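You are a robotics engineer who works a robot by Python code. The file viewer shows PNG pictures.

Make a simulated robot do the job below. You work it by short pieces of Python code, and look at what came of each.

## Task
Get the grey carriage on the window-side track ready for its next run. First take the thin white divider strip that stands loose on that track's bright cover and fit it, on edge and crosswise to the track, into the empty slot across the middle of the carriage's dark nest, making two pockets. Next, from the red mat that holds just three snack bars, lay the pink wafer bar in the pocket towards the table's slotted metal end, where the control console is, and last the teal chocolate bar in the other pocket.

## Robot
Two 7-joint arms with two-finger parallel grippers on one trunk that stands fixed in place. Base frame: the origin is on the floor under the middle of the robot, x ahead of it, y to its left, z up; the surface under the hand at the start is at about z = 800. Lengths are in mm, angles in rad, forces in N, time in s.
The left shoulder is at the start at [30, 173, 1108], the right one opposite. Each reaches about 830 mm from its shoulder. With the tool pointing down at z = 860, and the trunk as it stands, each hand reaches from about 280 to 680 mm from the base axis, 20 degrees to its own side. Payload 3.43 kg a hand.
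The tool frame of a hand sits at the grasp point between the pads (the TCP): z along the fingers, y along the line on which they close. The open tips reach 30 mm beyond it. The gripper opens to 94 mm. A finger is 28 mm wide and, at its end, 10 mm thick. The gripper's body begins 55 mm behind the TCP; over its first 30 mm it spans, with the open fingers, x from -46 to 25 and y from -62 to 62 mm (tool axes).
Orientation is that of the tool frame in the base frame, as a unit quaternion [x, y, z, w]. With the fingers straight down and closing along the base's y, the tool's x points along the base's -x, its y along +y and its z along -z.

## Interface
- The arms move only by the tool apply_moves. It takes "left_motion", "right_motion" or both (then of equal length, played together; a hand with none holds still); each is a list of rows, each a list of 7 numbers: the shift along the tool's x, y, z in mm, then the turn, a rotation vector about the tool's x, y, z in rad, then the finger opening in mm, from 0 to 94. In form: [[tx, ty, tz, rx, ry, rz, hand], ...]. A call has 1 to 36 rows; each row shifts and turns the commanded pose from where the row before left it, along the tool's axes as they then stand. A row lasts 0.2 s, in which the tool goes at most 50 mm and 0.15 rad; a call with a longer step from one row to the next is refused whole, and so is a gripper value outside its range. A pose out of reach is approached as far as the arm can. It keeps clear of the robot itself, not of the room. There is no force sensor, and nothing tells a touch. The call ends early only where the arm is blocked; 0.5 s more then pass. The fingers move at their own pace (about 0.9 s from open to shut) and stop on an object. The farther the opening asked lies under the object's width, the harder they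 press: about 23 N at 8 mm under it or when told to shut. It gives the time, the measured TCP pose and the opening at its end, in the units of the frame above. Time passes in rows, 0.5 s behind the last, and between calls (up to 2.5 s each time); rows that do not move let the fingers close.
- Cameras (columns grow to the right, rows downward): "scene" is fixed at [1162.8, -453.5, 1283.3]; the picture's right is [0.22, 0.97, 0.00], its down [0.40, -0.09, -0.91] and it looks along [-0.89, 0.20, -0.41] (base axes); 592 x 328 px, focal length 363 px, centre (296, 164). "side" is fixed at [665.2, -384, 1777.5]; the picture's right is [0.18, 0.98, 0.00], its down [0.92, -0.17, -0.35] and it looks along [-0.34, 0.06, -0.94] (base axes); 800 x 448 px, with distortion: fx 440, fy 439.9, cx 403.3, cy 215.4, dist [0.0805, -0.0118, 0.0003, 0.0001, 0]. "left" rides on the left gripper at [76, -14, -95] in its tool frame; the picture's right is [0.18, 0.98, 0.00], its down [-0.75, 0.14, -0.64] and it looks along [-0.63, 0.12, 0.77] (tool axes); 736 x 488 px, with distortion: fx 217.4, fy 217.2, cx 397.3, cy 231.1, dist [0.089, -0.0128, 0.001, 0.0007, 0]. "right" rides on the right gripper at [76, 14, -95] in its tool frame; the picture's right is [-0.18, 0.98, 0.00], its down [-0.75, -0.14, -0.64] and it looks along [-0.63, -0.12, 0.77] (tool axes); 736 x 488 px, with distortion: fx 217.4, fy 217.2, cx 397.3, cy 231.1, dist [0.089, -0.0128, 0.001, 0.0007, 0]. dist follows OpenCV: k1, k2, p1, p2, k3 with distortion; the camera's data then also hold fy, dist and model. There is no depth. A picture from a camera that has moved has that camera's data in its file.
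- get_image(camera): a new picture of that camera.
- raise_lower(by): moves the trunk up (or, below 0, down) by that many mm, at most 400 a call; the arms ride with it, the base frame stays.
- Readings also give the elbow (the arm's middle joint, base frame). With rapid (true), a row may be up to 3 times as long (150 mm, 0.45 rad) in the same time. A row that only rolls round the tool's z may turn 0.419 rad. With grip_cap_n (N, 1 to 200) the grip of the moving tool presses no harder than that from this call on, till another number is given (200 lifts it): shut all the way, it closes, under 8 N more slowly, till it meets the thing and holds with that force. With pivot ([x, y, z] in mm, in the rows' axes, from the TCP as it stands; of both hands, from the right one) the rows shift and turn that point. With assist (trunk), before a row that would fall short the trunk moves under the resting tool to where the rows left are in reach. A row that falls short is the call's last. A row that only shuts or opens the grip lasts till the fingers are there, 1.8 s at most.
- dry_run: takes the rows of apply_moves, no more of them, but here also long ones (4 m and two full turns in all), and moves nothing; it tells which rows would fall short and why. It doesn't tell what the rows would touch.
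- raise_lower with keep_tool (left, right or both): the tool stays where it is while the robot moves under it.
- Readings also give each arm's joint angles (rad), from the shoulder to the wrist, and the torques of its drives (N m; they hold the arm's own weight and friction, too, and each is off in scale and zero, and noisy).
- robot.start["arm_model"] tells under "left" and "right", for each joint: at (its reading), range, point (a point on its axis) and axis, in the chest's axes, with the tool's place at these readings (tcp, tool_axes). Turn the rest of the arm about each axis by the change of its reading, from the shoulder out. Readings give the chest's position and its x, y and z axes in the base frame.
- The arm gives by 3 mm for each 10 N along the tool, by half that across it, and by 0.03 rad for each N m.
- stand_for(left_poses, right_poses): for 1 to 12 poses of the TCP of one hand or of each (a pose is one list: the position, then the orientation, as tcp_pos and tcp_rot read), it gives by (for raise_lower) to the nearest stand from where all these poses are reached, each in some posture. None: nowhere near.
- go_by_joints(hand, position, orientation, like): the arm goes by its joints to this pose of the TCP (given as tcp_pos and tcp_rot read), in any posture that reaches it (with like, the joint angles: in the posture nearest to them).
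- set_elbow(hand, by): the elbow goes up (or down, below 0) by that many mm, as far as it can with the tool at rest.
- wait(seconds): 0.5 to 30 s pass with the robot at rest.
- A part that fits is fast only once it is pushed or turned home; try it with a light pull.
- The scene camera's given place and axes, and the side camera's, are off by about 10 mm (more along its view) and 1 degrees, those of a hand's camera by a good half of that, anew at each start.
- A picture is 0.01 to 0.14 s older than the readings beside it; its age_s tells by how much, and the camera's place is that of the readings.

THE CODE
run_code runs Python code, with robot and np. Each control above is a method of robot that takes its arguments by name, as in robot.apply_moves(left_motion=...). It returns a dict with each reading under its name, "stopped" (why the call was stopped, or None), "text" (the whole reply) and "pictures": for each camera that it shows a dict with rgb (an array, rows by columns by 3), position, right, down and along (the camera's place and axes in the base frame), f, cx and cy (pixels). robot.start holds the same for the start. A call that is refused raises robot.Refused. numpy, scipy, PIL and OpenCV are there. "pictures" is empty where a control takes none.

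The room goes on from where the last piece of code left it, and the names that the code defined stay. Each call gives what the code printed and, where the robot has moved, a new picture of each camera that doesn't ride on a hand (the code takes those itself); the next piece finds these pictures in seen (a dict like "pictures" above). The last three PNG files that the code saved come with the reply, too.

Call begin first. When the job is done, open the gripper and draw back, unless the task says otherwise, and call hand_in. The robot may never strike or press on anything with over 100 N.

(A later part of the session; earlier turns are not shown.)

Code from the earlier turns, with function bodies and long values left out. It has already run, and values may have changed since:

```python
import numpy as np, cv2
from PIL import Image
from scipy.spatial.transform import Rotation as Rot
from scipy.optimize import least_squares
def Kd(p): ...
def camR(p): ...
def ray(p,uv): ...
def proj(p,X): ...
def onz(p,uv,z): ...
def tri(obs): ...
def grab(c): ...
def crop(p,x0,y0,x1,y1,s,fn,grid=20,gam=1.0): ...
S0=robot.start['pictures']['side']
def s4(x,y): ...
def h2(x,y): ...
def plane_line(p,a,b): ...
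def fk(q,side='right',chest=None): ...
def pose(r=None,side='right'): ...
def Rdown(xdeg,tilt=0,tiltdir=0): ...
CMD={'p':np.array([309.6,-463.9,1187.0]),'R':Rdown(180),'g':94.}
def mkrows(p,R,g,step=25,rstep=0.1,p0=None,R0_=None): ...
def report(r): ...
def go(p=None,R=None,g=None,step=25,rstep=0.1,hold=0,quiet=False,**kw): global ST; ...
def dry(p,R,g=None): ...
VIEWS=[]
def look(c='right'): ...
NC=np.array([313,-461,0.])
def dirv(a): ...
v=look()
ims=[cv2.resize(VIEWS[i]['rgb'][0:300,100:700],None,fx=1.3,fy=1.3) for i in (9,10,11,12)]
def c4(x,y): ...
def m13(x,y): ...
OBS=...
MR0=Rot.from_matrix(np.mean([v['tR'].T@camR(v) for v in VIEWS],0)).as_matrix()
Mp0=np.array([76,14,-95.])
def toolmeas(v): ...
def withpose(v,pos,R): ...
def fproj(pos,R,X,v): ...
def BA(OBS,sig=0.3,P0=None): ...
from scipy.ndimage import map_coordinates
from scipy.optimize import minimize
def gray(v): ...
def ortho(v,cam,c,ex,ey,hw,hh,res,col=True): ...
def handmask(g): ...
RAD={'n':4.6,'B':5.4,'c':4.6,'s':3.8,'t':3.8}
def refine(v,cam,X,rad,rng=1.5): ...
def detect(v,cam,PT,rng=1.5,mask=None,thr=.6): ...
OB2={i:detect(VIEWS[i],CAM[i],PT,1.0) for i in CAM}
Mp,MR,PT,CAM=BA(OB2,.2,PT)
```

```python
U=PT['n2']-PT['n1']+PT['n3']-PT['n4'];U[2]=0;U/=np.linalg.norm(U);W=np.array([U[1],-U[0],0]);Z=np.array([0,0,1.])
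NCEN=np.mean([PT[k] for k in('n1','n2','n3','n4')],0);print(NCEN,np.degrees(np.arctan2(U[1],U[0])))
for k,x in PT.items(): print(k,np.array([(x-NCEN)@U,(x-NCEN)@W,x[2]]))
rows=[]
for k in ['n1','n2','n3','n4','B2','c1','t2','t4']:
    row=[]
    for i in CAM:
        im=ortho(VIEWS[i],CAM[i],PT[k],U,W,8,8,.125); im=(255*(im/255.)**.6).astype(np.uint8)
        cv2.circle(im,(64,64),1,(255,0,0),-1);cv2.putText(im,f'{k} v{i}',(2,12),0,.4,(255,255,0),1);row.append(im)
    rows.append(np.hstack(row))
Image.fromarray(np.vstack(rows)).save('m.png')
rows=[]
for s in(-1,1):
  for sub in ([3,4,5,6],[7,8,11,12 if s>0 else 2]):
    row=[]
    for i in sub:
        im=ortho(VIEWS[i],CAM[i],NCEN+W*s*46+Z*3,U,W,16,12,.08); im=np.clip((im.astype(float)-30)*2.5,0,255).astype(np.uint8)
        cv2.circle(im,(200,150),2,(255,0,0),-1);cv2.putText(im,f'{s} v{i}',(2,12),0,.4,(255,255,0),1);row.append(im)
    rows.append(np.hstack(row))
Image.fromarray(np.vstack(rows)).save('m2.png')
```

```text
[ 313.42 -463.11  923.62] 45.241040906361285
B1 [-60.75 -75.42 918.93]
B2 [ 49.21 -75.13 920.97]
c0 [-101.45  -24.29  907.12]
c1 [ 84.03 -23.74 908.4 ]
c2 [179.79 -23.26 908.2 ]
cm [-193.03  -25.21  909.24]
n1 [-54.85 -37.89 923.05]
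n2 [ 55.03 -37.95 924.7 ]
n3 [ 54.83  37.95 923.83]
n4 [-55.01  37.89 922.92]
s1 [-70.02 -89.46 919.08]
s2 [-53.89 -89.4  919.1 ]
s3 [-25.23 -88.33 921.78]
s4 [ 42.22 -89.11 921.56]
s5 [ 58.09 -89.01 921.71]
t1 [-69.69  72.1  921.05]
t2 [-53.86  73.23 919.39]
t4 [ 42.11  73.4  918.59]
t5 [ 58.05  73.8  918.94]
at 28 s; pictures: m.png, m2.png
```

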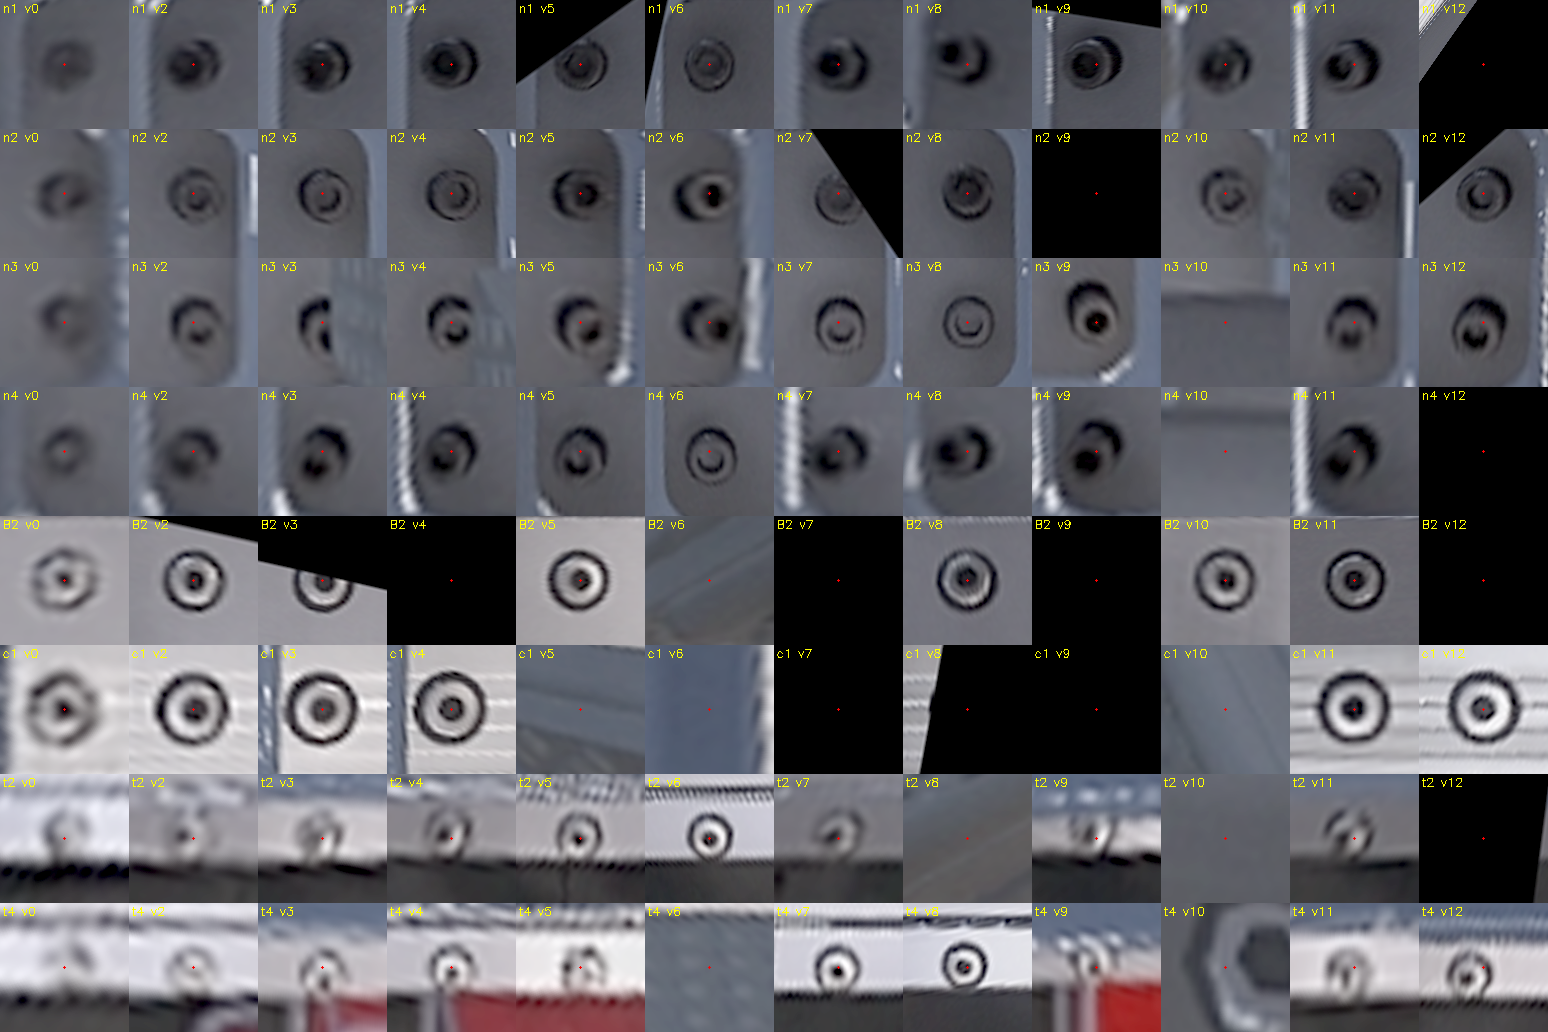

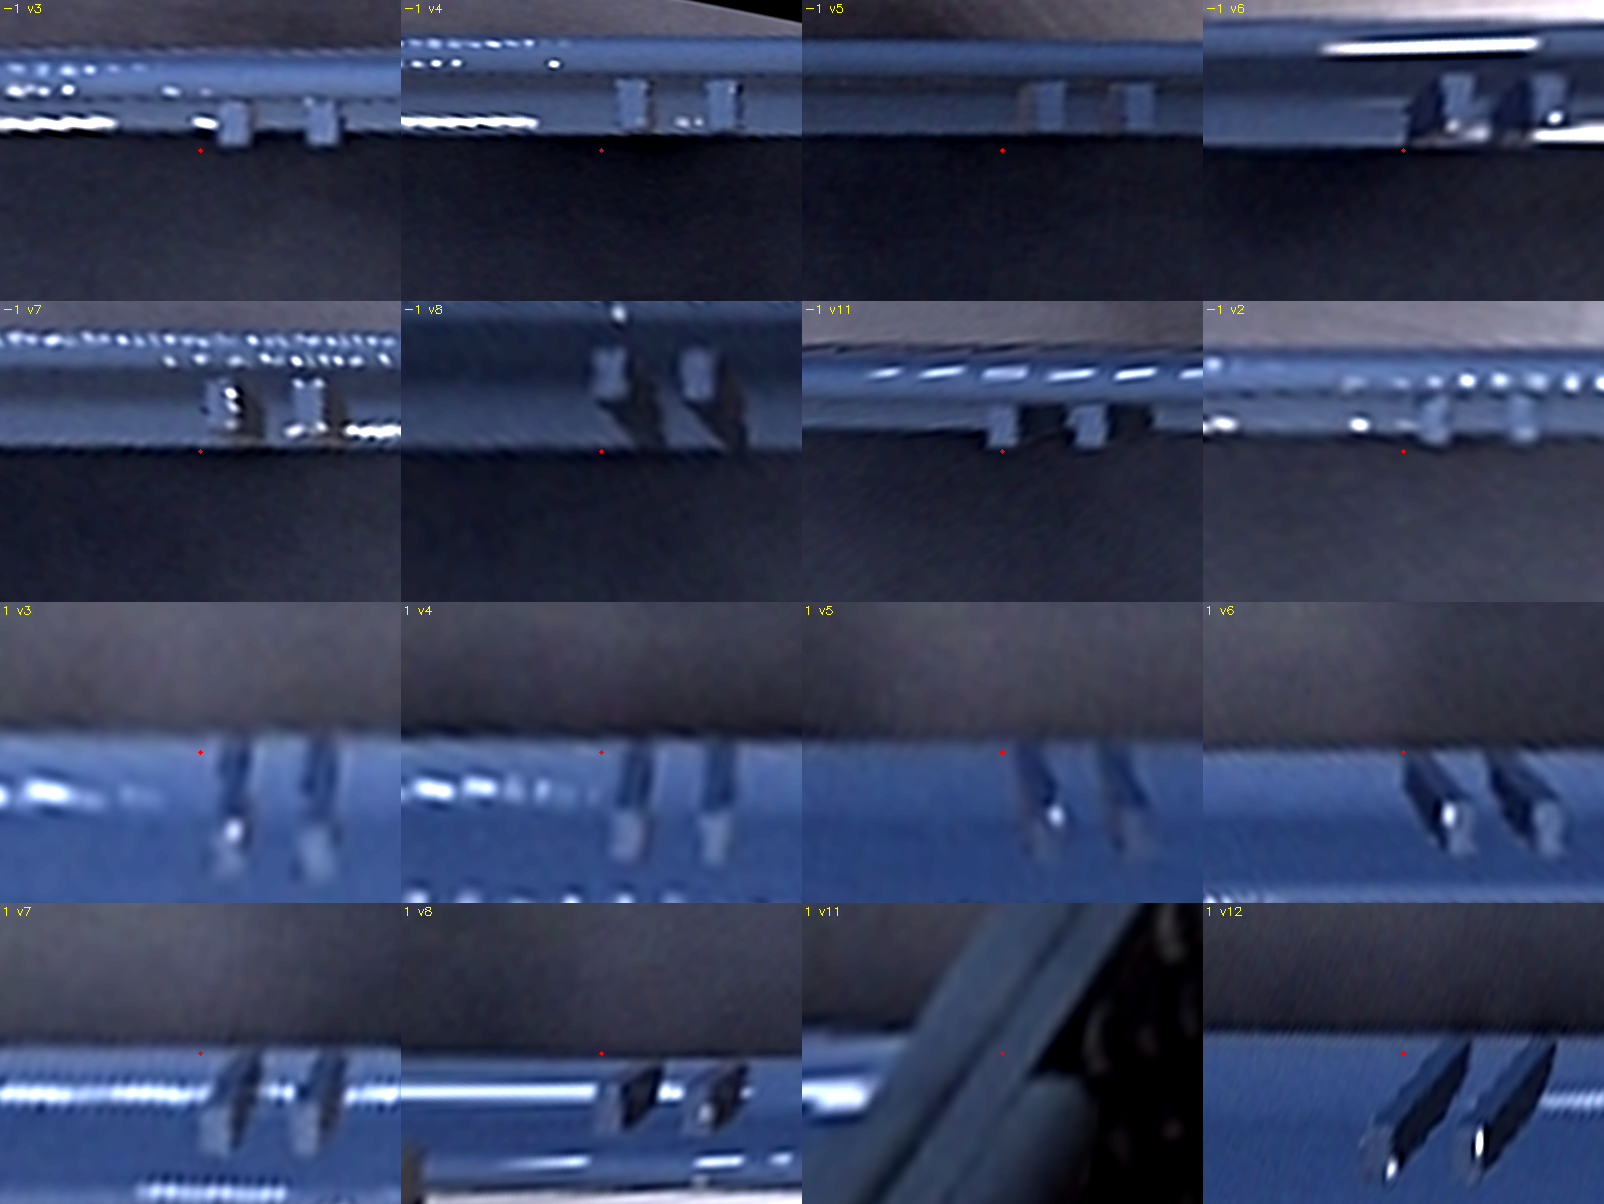

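```python
def V(i): return withpose(VIEWS[i],*CAM[i])
def opx(i,c,ex,ey,x,y,res): return fproj(*CAM[i],c+ex*x*res+ey*y*res,VIEWS[i])[0]
def NL(x): return np.array([(x-NCEN)@U,(x-NCEN)@W,x[2]])
rb={-1:{3:(233,322,123),4:(230,321,104),5:(248,337,105),6:(256,345,98),7:(220,308,104),8:(208,296,72),11:(200,288,126)},
 1:{3:(229,317,253),4:(225,313,233),6:(257,345,226),7:(218,305,227),8:(208,296,205),12:(175,267,247)}}
RIB={}
for s in rb:
    for j in (0,1):
        X,e=tri([(V(i),opx(i,NCEN+W*s*46+Z*3,U,W,t[j]-200,t[2]-150,.08)) for i,t in rb[s].items()]);RIB[s,j]=X;print(s,j,X,NL(X),e)
a=tri([(V(12),c4(706,372)),(V(3),c4(1540,176)),(V(11),m13(440,527))]);print(a)
b=tri([(V(12),c4(818,880)),(V(2),h2(1212,212)),(V(10),m13(1496,301))]);print(b)
ims=[]
for X in (a[0],b[0]):
    row=[]
    for i in (2,3,4,6,10,11,12):
        uv=fproj(*CAM[i],X,VIEWS[i])[0];x0,y0=int(uv[0])-14,int(uv[1])-14
        im=cv2.warpAffine(VIEWS[i]['rgb'],np.array([[8,0,-8*x0],[0,8,-8*y0]],float),(228,228),flags=cv2.INTER_CUBIC)
        cv2.putText(im,f'v{i} {x0},{y0}',(2,12),0,.4,(255,255,0),1);row.append(im)
    ims.append(np.hstack(row))
Image.fromarray(np.vstack(ims)).save('m.png')
```

```text
-1 0 [ 280.51 -426.43  932.27] [  2.88 -49.2  932.27] [0.32 0.22 0.32 0.53 0.5  0.6  0.37]
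-1 1 [ 285.35 -421.56  932.36] [  9.74 -49.19 932.36] [0.3  0.26 0.33 0.56 0.48 0.58 0.35]
1 0 [ 350.21 -495.88  932.41] [  2.64  49.2  932.41] [0.35 0.17 0.35 0.53 0.27 0.49]
1 1 [ 355.05 -491.12  932.28] [  9.43  49.28 932.28] [0.36 0.19 0.31 0.42 0.29 0.31]
(array([ 360.69, -352.01,  917.78]), array([0.12, 0.04, 0.08]))
(array([ 457.42, -341.81,  921.07]), array([0.22, 0.31, 0.31]))
at 28 s; pictures: m.png
```

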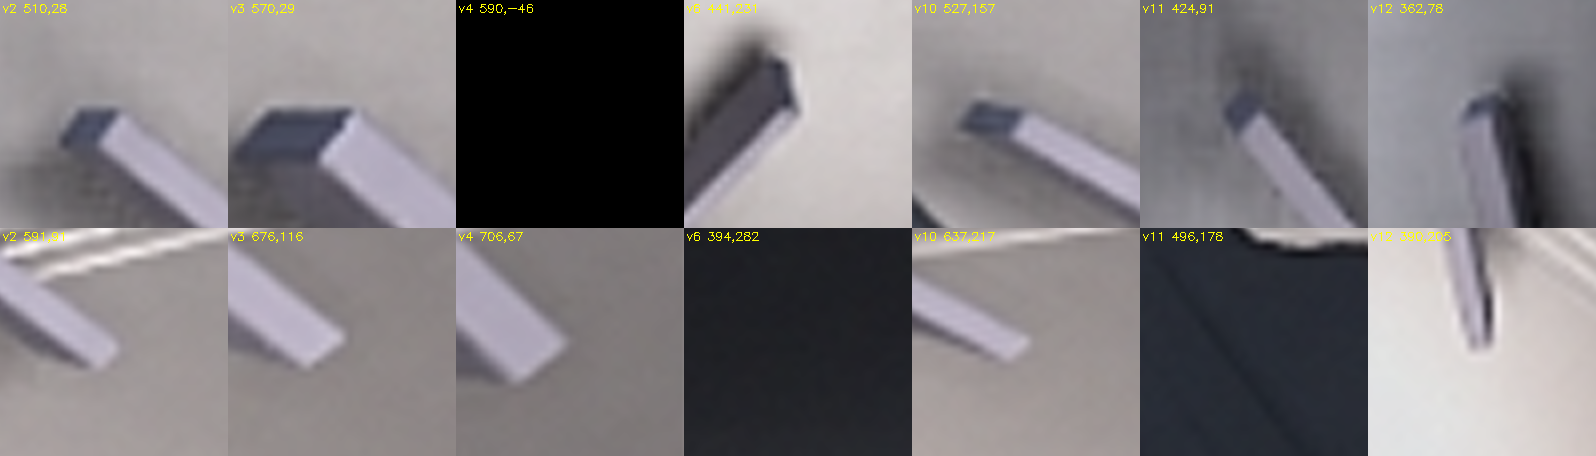

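```python
def w8(o,x,y): return (o[0]+x/8,o[1]+y/8)
EX={i:{} for i in CAM}
for i,o,d in [(2,(510,28),dict(aTp=(121,111),aTm=(99,143),aBp=(81,109),aBm=(59,141))),(3,(570,29),dict(aTp=(127,110),aTm=(91,157),aBp=(40,110),aBm=(3,158))),
 (10,(527,157),dict(aTp=(115,110),aTm=(96,136),aBp=(65,101),aBm=(46,127))),(11,(424,91),dict(aTp=(121,111),aTm=(100,135),aBp=(106,90),aBm=(84,113))),(12,(362,78),dict(aTp=(124,113),aTm=(94,122))),
 (6,(441,231),dict(aTp=(116,112),aTm=(102,106),aBp=(102,62),aBm=(88,56))),
 (2,(591,91),dict(bTp=(121,121),bTm=(100,142))),(3,(676,116),dict(bTp=(119,110),bTm=(79,142))),(4,(706,67),dict(bTp=(112,115),bTm=(62,157))),(10,(637,217),dict(bTp=(119,114),bTm=(100,134))),(12,(390,205),dict(bTp=(118,120),bTm=(102,122)))]:
    for k,xy in d.items(): EX[i][k]=w8(o,*xy)
for s in rb:
    for j in (0,1):
        for i,t in rb[s].items(): EX[i][f'r{"nf"[s>0]}{j}']=tuple(opx(i,NCEN+W*s*46+Z*3,U,W,t[j]-200,t[2]-150,.08))
OB3={}
for i in CAM:
    o={}
    for k,uv in OB2[i].items():
        d=CAM[i][0]-PT[k]; ang=np.degrees(np.arccos(d[2]/np.linalg.norm(d)))
        if k[0]=='n' and ang>22: continue
        if k[0]=='t' and d@W<-60: continue
        o[k]=uv
    o.update(EX[i]);OB3[i]=o
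Mp,MR,PT3,CAM3=BA(OB3,.2,PT)
for k,x in PT3.items(): print(k,x,NL(x))
```

```text
0 {'B1': 0.1, 'B2': 0.04, 'c0': 0.24, 'c1': 0.21, 'n1': 0.34, 'n2': 0.34, 'n3': 0.47, 'n4': 0.22, 's3': 0.1, 's4': 0.09, 's5': 0.17}
2 {'B1': 0.1, 'B2': 0.06, 'c0': 0.16, 'c1': 0.01, 'c2': 0.13, 'cm': 0.23, 'n1': 0.2, 'n2': 0.26, 's1': 0.1, 's2': 0.04, 'aTp': 0.18, 'aTm': 0.15, 'aBp': 0.13, 'aBm': 0.17, 'bTp': 0.24, 'bTm': 0.12}
3 {'B1': 0.09, 'c0': 0.11, 'c1': 0.18, 'c2': 0.09, 'cm': 0.42, 'n2': 0.17, 's1': 0.18, 's2': 0.05, 'aTp': 0.11, 'aTm': 0.23, 'aBp': 0.13, 'aBm': 0.2, 'bTp': 0.3, 'bTm': 0.03, 'rn0': 0.21, 'rn1': 0.2, 'rf0': 0.09, 'rf1': 0.14}
4 {'c0': 0.09, 'c1': 0.15, 'cm': 0.2, 'n2': 0.18, 'bTp': 0.04, 'bTm': 0.13, 'rn0': 0.13, 'rn1': 0.28, 'rf0': 0.07, 'rf1': 0.1}
5 {'B2': 0.25, 's4': 0.05, 's5': 0.06, 'rn0': 0.11, 'rn1': 0.16}
6 {'n1': 0.06, 'n4': 0.06, 'aTp': 0.23, 'aTm': 0.03, 'aBp': 0.09, 'aBm': 0.15, 'rn0': 0.12, 'rn1': 0.09, 'rf0': 0.09, 'rf1': 0.1}
7 {'B1': 0.09, 's1': 0.07, 's2': 0.01, 'rn0': 0.06, 'rn1': 0.04, 'rf0': 0.11, 'rf1': 0.11}
8 {'B2': 0.14, 'c0': 0.3, 'n2': 0.41, 'n3': 0.11, 's4': 0.05, 's5': 0.07, 'rn0': 0.16, 'rn1': 0.15, 'rf0': 0.12, 'rf1': 0.2}
9 {'c0': 0.0}
10 {'B1': 0.13, 'B2': 0.11, 'c2': 0.09, 'cm': 0.19, 's1': 0.15, 's2': 0.09, 's3': 0.08, 's4': 0.06, 's5': 0.12, 'aTp': 0.16, 'aTm': 0.33, 'aBp': 0.12, 'aBm': 0.19, 'bTp': 0.1, 'bTm': 0.25}
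11 {'B2': 0.31, 'c0': 0.23, 'c1': 0.2, 'c2': 0.09, 'n2': 0.43, 'aTp': 0.02, 'aTm': 0.18, 'aBp': 0.24, 'aBm': 0.13, 'rn0': 0.34, 'rn1': 0.24}
12 {'c1': 0.15, 'c2': 0.07, 'aTp': 0.19, 'aTm': 0.2, 'bTp': 0.34, 'bTm': 0.21, 'rf0': 0.08, 'rf1': 0.17}
mount [ 70.92  14.33 -92.85] [ 0.26 -0.25 -0.1 ] sd [0.42 0.44 1.56] [0.09 0.09 0.21]
pose dev [0.33 0.22 0.37] [0.06 0.06 0.07]
B1 [ 217.12 -452.65  918.84] [-60.38 -75.75 918.84]
B2 [ 295.04 -375.09  919.24] [ 49.56 -75.04 919.24]
aBm [ 361.5  -354.13  906.55] [111.24 -42.6  906.55]
aBp [ 361.31 -351.43  906.32] [113.02 -44.63 906.32]
aTm [ 361.55 -353.9   916.  ] [111.44 -42.73 916.  ]
aTp [ 361.22 -351.45  915.95] [112.95 -44.69 915.95]
bTm [ 461.1  -343.46  917.11] [188.95  20.61 917.11]
bTp [ 459.59 -341.42  918.19] [189.33  18.1  918.19]
c0 [ 224.29 -518.19  905.57] [-101.87  -24.51  905.57]
c1 [ 356.16 -386.89  906.7 ] [ 84.22 -23.32 906.7 ]
c2 [ 424.18 -319.21  906.54] [180.16 -22.68 906.54]
cm [ 157.97 -583.76  906.68] [-195.13  -25.43  906.68]
n1 [ 247.68 -474.74  923.63] [-54.55 -38.5  923.63]
n2 [ 325.47 -397.39  921.71] [ 55.15 -37.72 921.71]
n3 [ 379.66 -451.67  922.11] [ 54.77  38.97 922.11]
n4 [ 302.16 -530.03  916.81] [-55.45  39.12 916.81]
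rf0 [ 350.29 -496.37  931.16] [  2.34  49.59 931.16]
rf1 [ 355.22 -491.63  930.89] [  9.19  49.76 930.89]
rn0 [ 280.6  -426.27  931.36] [  3.05 -49.25 931.36]
rn1 [ 285.46 -421.41  931.45] [  9.92 -49.22 931.45]
s1 [ 200.91 -449.18  919.39] [-69.33 -89.7  919.39]
s2 [ 212.28 -437.87  919.42] [-53.29 -89.59 919.42]
s3 [ 232.95 -418.54  920.76] [-25.01 -88.53 920.76]
s4 [ 280.26 -370.15  919.89] [ 42.67 -89.01 919.89]
s5 [ 291.59 -358.89  919.95] [ 58.63 -88.89 919.95]
at 28 s; pictures: none, as the robot has not moved
```

```python
CAM=CAM3;PT.update({k:v for k,v in PT3.items() if k[0] in 'Bcs'})
def toolcam(v): return withpose(v,Mp,MR)
def onplane(p,uv,pt,n):
    o,d=ray(p,uv);return o+d*((np.array(pt)-o)@n)/(d@n)
tc=toolcam(VIEWS[12])
print(onplane(tc,c4(465,753),[0,-47,0],np.array([0,1,0])),onplane(tc,c4(1101,647),[0,47,0],np.array([0,1,0])))
print(onplane(tc,c4(530,885),[0,-47,0],np.array([0,1,0])),onplane(tc,c4(1093,805),[0,47,0],np.array([0,1,0])))
SC=np.array([410.9,-347.55,0])
go(SC+[0,0,975],Rdown(185.9),g=0,hold=6); vc=look()
go(g=24,hold=4); v=look()
crop(vc,300,60,500,300,5,'a.png');crop(v,300,60,500,300,5,'b.png')
Image.fromarray(np.hstack([np.array(Image.open('a.png')),np.array(Image.open('b.png'))])).save('m.png')
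import os;os.remove('a.png');os.remove('b.png')
```

```text
[ 14.68 -47.    26.5 ] [14.39 47.   25.8 ]
[-11.13 -47.    26.64] [-11.37  47.    25.5 ]
t 29.4 stop None pos [ 412.7 -348.3  973.8] err [ 1.8  -0.75 -1.2 ] roterr(deg) [ 0.01 -0.11  0.17] open 0.1 elbow [170.7, -326.9, 1357.2] q [0.428, 0.384, 0.099, 1.869, -0.504, 0.836, -0.11] chest z 1108.5
view 13
t 31.0 stop None pos [ 412.6 -348.2  973.8] err [ 1.7  -0.65 -1.2 ] roterr(deg) [ 0.01 -0.11  0.17] open 24.1 elbow [170.7, -326.9, 1357.2] q [0.428, 0.384, 0.099, 1.869, -0.504, 0.836, -0.11] chest z 1108.5
view 14
at 31 s; pictures: scene, side, m.png
```

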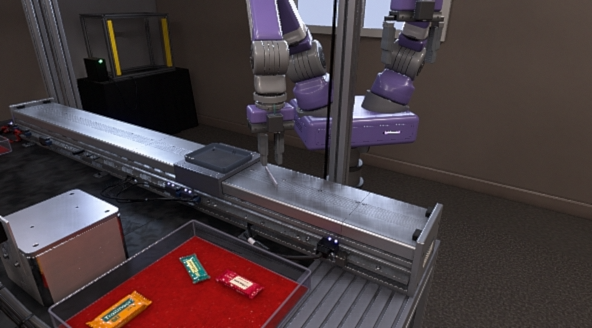

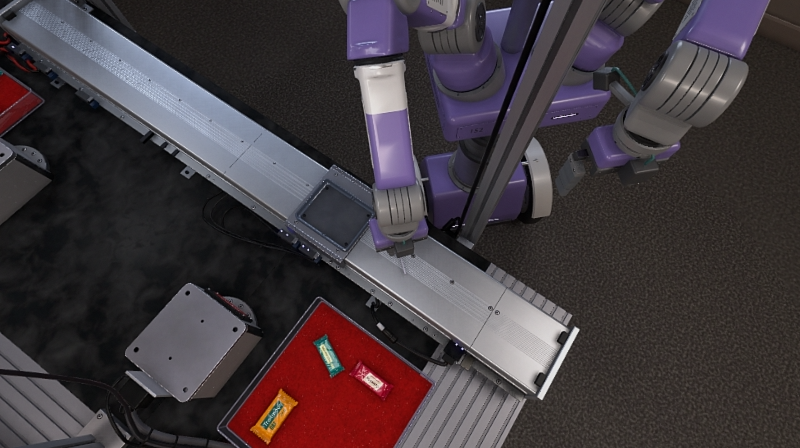

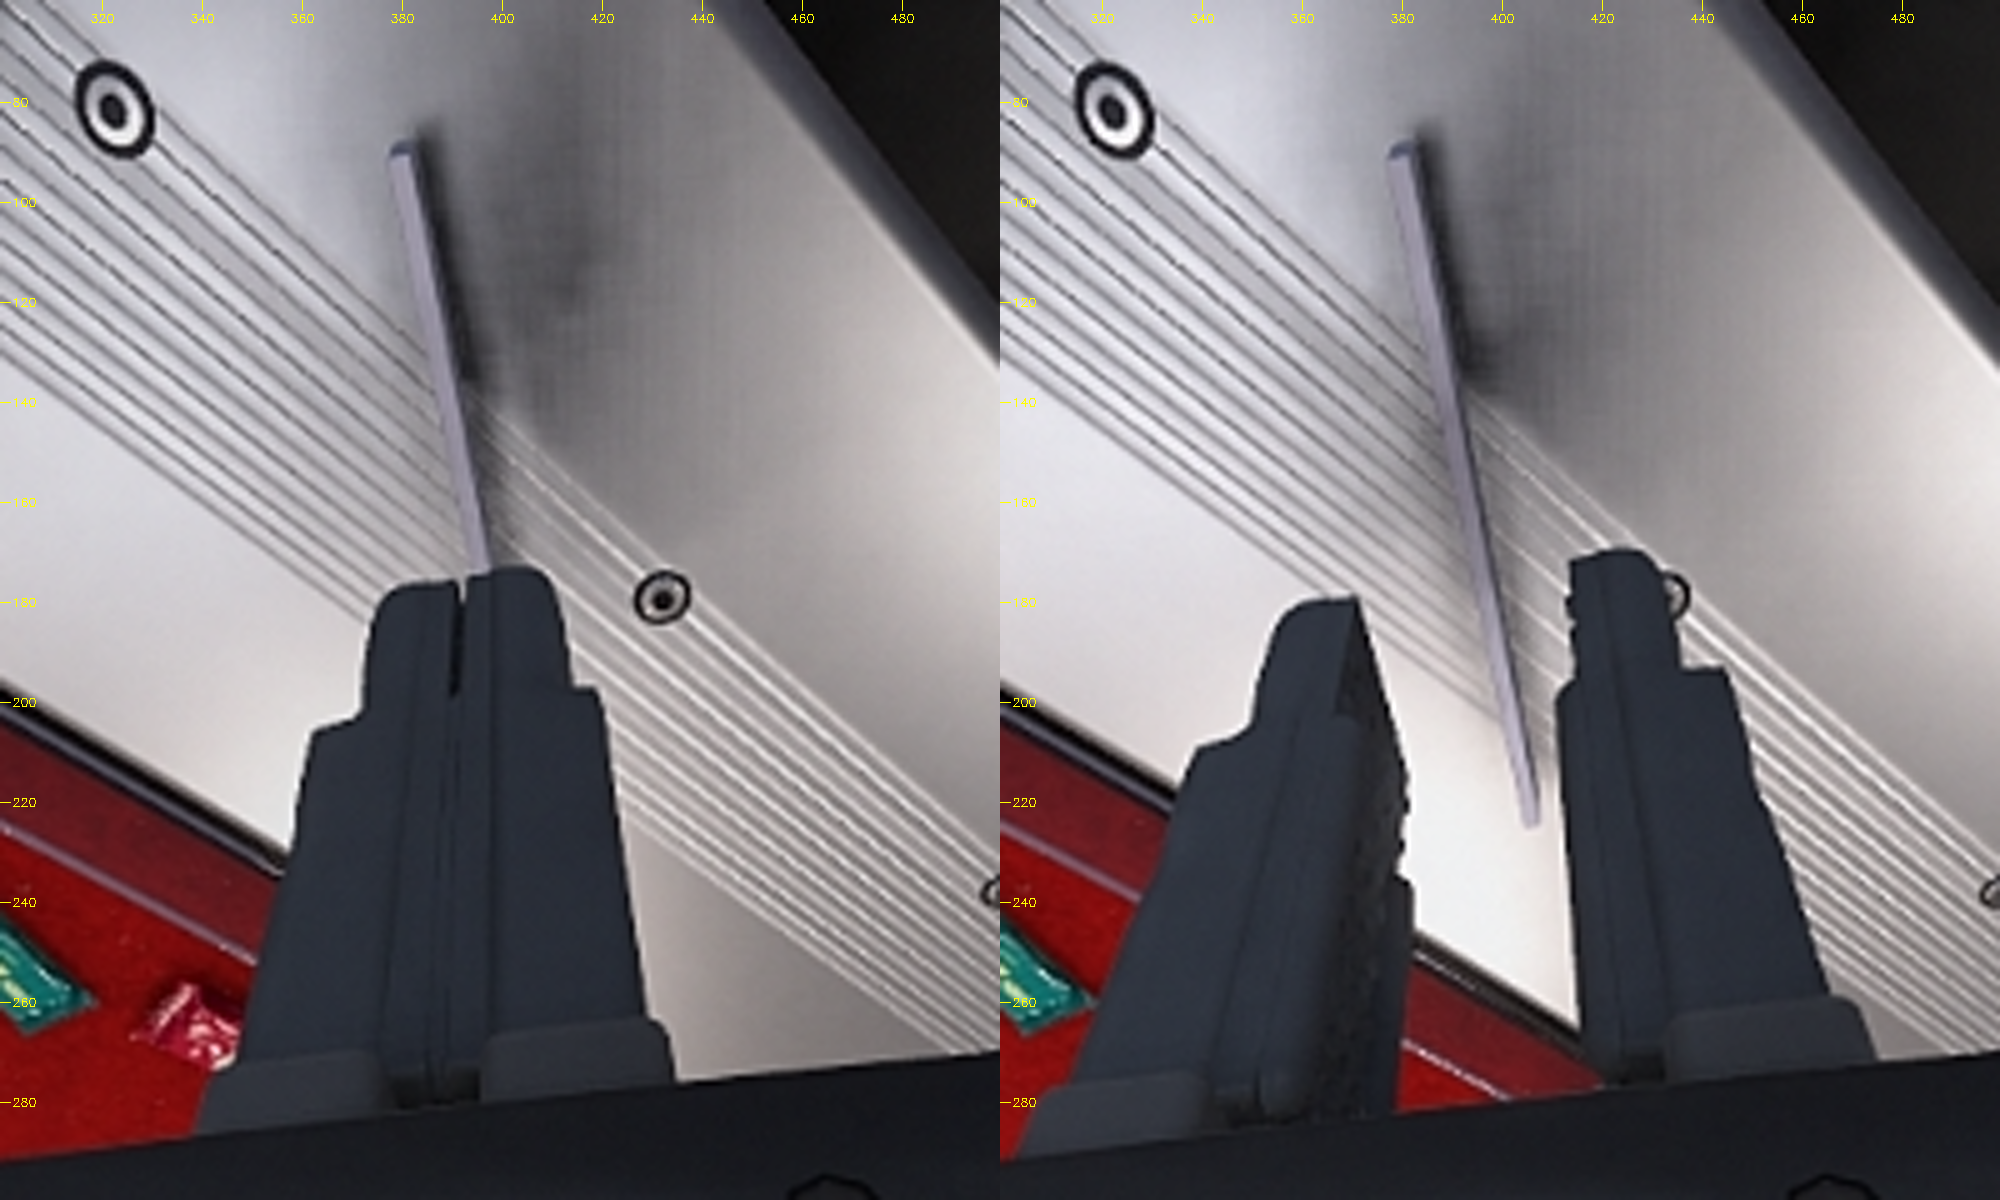

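```python
tipobs=[(-.05,-1,(390.8,175.6)),(.05,1,(392.8,175.0)),(-12.05,-1,(371.2,178.8)),(12.05,1,(413.6,171.8)),(-47,-1,(315.9,187.9)),(47,1,(474.9,161.4))]
f=lambda x:np.concatenate([fproj(Mp,MR,np.array([x[0]+x[4]*y,x[1]+y+s*x[3],x[2]+x[5]*y]),vc)[0]-uv for y,s,uv in tipobs])
s=least_squares(f,[14,0,28,.5,0,0]);print(s.x,np.degrees(s.x[4:]),s.fun)
def camof(v):
    p,R=toolmeas(v);return p+R@Mp,R@MR
def pnp(v,obs,PTs,sig=.2):
    p0,R0=toolmeas(v);ks=list(obs)
    def res(x):
        R=Rot.from_rotvec(x[3:]).as_matrix()@R0
        e=(fproj(p0+x[:3]+R@Mp,R@MR,np.array([PTs[k] for k in ks]),v)-np.array([obs[k] for k in ks])).ravel()/sig
        return np.r_[e,x[:3]/.5,x[3:]/.0015]
    s=least_squares(res,np.zeros(6),loss='soft_l1',f_scale=2,x_scale=[1,1,1,.005,.005,.005]);x=s.x
    R=Rot.from_rotvec(x[3:]).as_matrix()@R0
    print(' pnp',dict(zip(ks,(np.linalg.norm(s.fun[:-6].reshape(-1,2),axis=1)*sig).round(2).tolist())),'shift',x[:3],np.degrees(x[3:]))
    return p0+x[:3],R
GP={k:PT3[k] for k in ['B1','B2','c0','c1','c2','s1','s2','s4','s5']}
def locate(v,mask=None,extra={}):
    o=detect(v,camof(v),GP,1.5,mask);o.update(extra)
    p,R=pnp(v,o,{**GP,**PT3});v['lp'],v['lR']=p,R;v['cam']=(p+R@Mp,R@MR)
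    print(' tool',p,'cmd err',p-v['cp'],np.degrees(Rot.from_matrix(R@v['cR'].T).as_rotvec()))
    return p,R
m0=np.zeros((488,736),np.uint8);m0[270:]=1;m0[170:,335:425]=1
p,R=locate(vc,m0)
w=withpose(v,*vc['cam'])
for uv in [(380.2,90.2),(405.6,224.4)]:
    X=onz(w,uv,916.3);print(X,R.T@(X-p))
```

```text
[13.8   0.04 28.09  0.67 -0.01  0.01] [-0.57  0.34] [ 0.02  0.1   0.4   0.29  0.06  0.1  -0.39  0.13 -0.1  -0.32  0.01 -0.3 ]
 pnp {'c1': 0.05, 'c2': 0.12} shift [0.34 0.15 0.55] [ 0.01 -0.01  0.01]
 tool [ 412.48 -346.82  974.69] cmd err [ 1.58  0.73 -0.31] [-0.06 -0.1   0.16]
[ 361.04 -352.17  916.3 ] [51.82  0.18 58.3 ]
[ 460.8  -342.69  916.3 ] [-48.39  -0.93  58.47]
at 31 s; pictures: none, as the robot has not moved
```

```python
tgt=CMD['p']+R@np.array([1.7,-.38,0]);tgt[2]=946
go(tgt,g=16,step=10,hold=3);v=look()
m1=np.zeros((488,736),np.uint8);m1[270:]=1;m1[165:,320:440]=1
p,R=locate(v,m1)
crop(v,300,20,520,300,5,'m.png')
A=np.array([361.2,-352.4,916.3]);B=np.array([460.7,-342.6,916.3])
print(R.T@(A-p),R.T@(B-p),fproj(*v['cam'],np.array([A,B]),v))
```

```text
t 32.3 stop None pos [ 409.8 -349.4  945.1] err [ 0.55 -1.29 -0.9 ] roterr(deg) [ 0.01 -0.11  0.17] open 16.0 elbow [182.7, -333.9, 1345.3] q [0.436, 0.433, 0.075, 1.897, -0.536, 0.756, -0.091] chest z 1108.5
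view 15
 pnp {'c1': 0.03} shift [-0.34  0.25 -0.13] [ 0.01  0.   -0.01]
 tool [ 408.91 -347.9   944.91] cmd err [-0.34  0.21 -1.09] [-0.05 -0.09  0.16]
[47.96  0.59 28.54] [-52.02  -0.17  28.68] [[379.19 110.17]
 [408.25 251.14]]
at 32 s; pictures: scene, side, m.png
```

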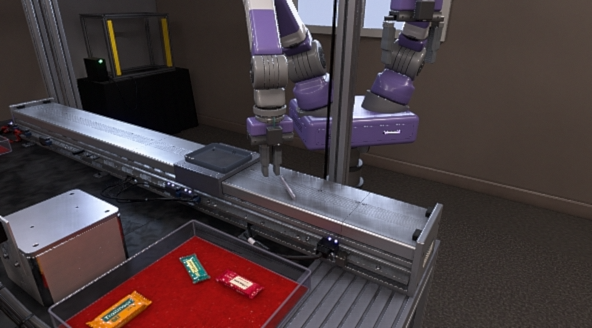

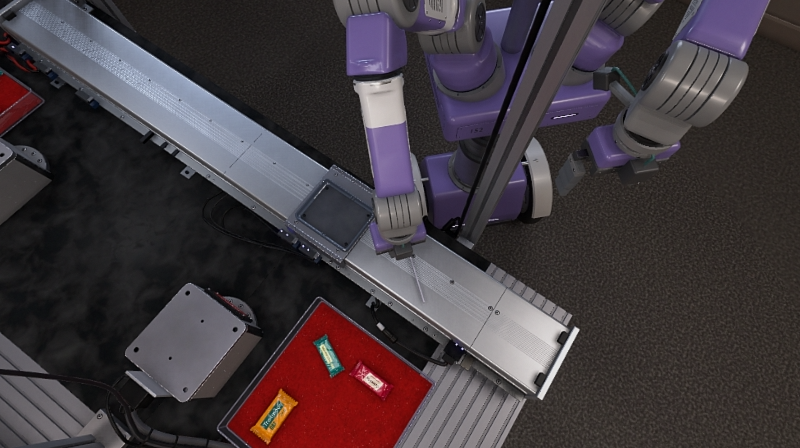

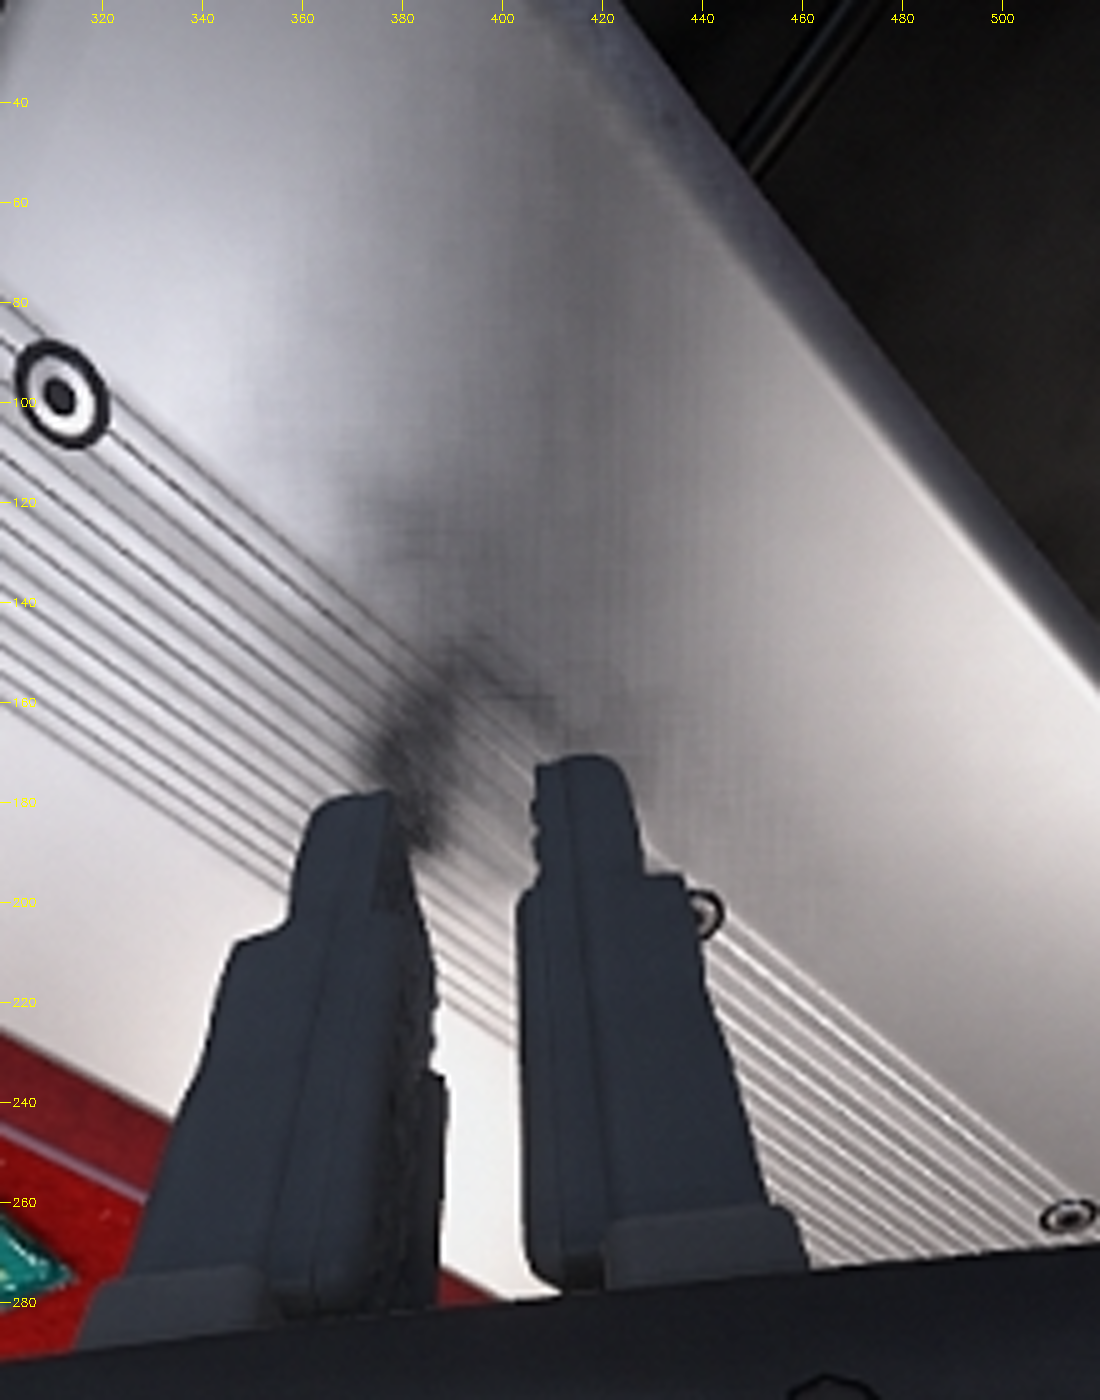

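```python
crop(seen['side'],360,200,480,330,8,'s.png',grid=10)
go(CMD['p']+[0,0,45],g=60,step=15,hold=2);v=look();locate(v)
print(onz(seen['side'],(412,258),916),onz(seen['side'],(424,302),916),onz(S0,s4(769,397),916),onz(S0,s4(821,574),916))
crop(v,200,0,600,300,4,'m.png')
```

```text
t 33.5 stop None pos [ 411.4 -347.7  993.8] err [2.15 0.41 2.8 ] roterr(deg) [ 0.01 -0.23  0.17] open 60.4 elbow [160.3, -324.0, 1362.3] q [0.419, 0.347, 0.101, 1.859, -0.483, 0.878, -0.129] chest z 1108.5
view 16
 pnp {'c1': 0.01} shift [ 0.04 -0.11  0.03] [-0.01 -0.    0.  ]
 tool [ 411.22 -347.17  992.84] cmd err [1.98 0.94 1.84] [-0.06 -0.19  0.15]
[ 442.6  -326.16  916.  ] [ 532.96 -319.43  916.  ] [ 374.38 -355.67  916.  ] [ 470.5  -345.81  916.  ]
at 33 s; pictures: scene, side, s.png, m.png
```

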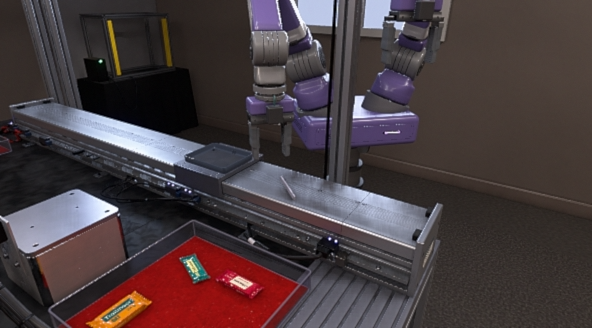

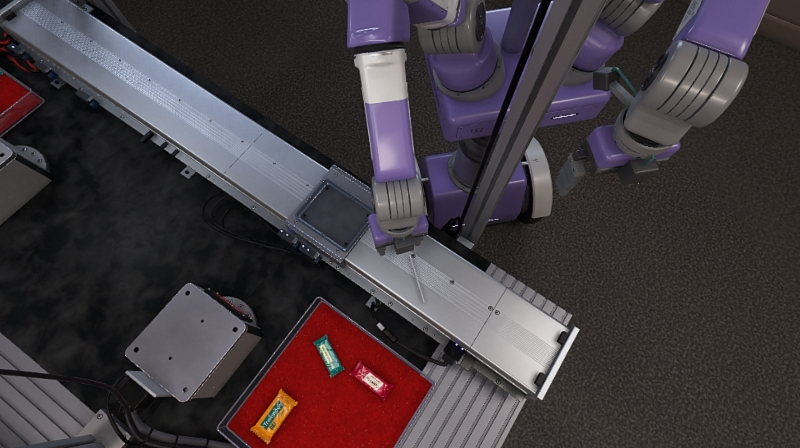

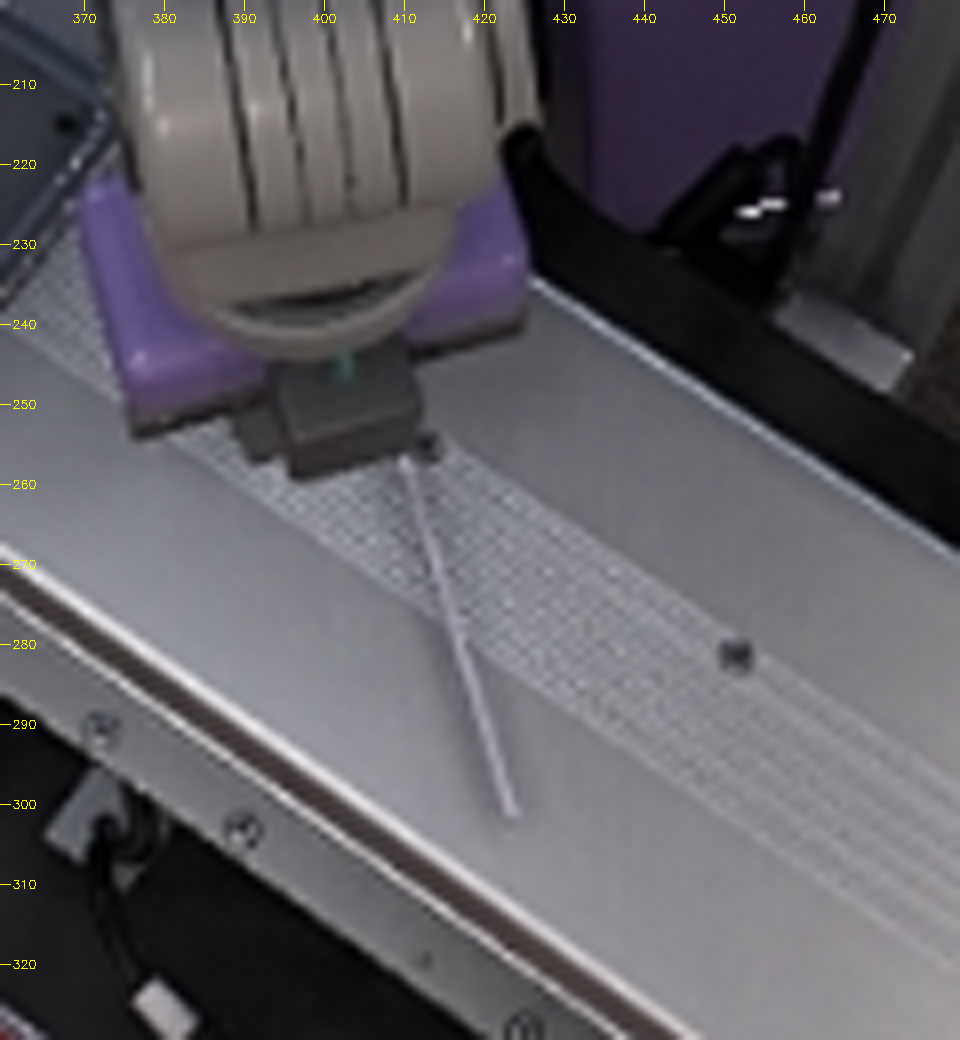

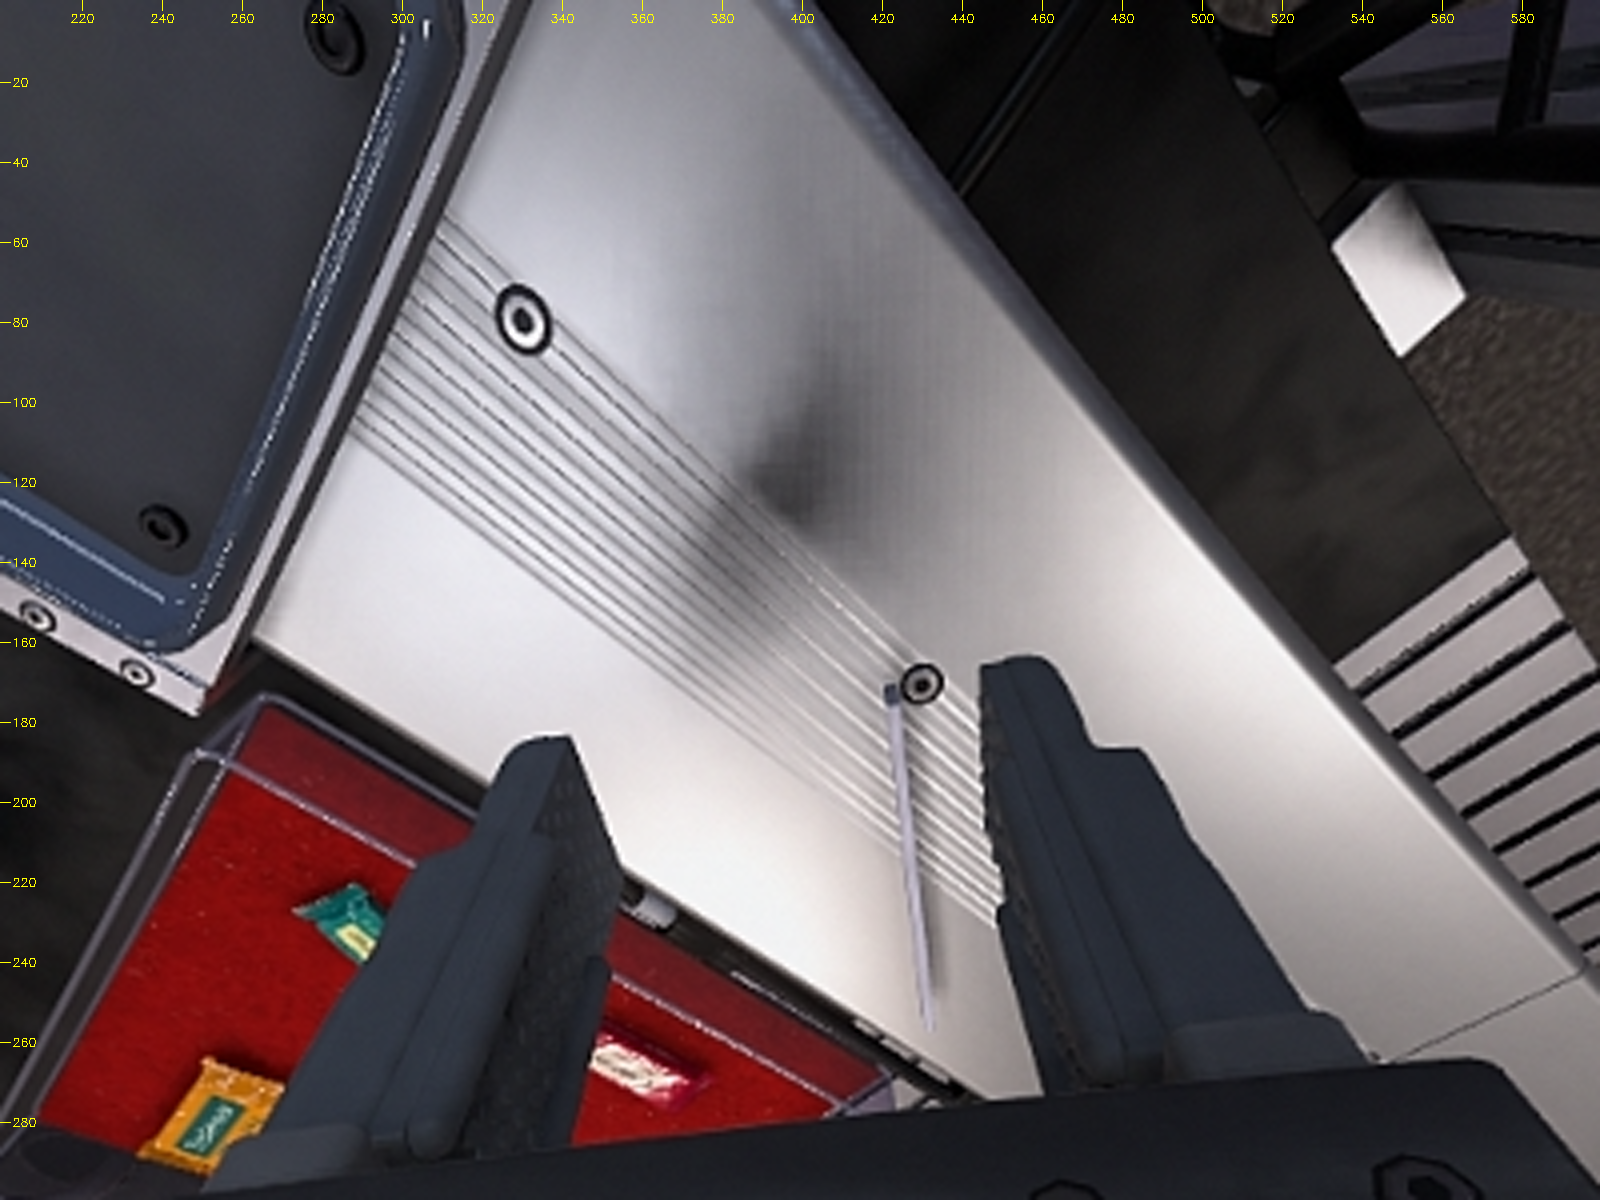

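```python
w=withpose(v,*v['cam'])
A=onz(w,c4(892,704),916.3);B=onz(w,c4(930,1029),916.3);print(A,B,np.linalg.norm(A-B),np.degrees(np.arctan2(*(B-A)[1::-1])))
SC=(A+B)/2;SC[2]=0
go(SC+[0,0,975],Rdown(185.9),g=30,step=20,hold=3);v=look();
m1=np.zeros((488,736),np.uint8);m1[270:]=1;m1[165:,310:460]=1
p,R=locate(v,m1)
crop(v,300,40,500,260,6,'m.png')
```

```text
[ 423.26 -326.48  916.3 ] [ 523.45 -316.07  916.3 ] 100.73096280523706 5.928097679976694
t 34.9 stop None pos [ 474.7 -319.9  974.5] err [ 1.34  1.37 -0.5 ] roterr(deg) [ 0.01 -0.23  0.17] open 30.1 elbow [217.1, -320.3, 1333.2] q [0.326, 0.539, 0.106, 1.646, -0.499, 0.935, -0.047] chest z 1108.5
view 17
 pnp {'c2': 0.05} shift [ 0.42 -0.42  0.07] [-0.01 -0.01  0.01]
 tool [ 475.46 -319.68  974.63] cmd err [ 2.1   1.59 -0.37] [-0.1  -0.16  0.18]
at 35 s; pictures: scene, side, m.png
```

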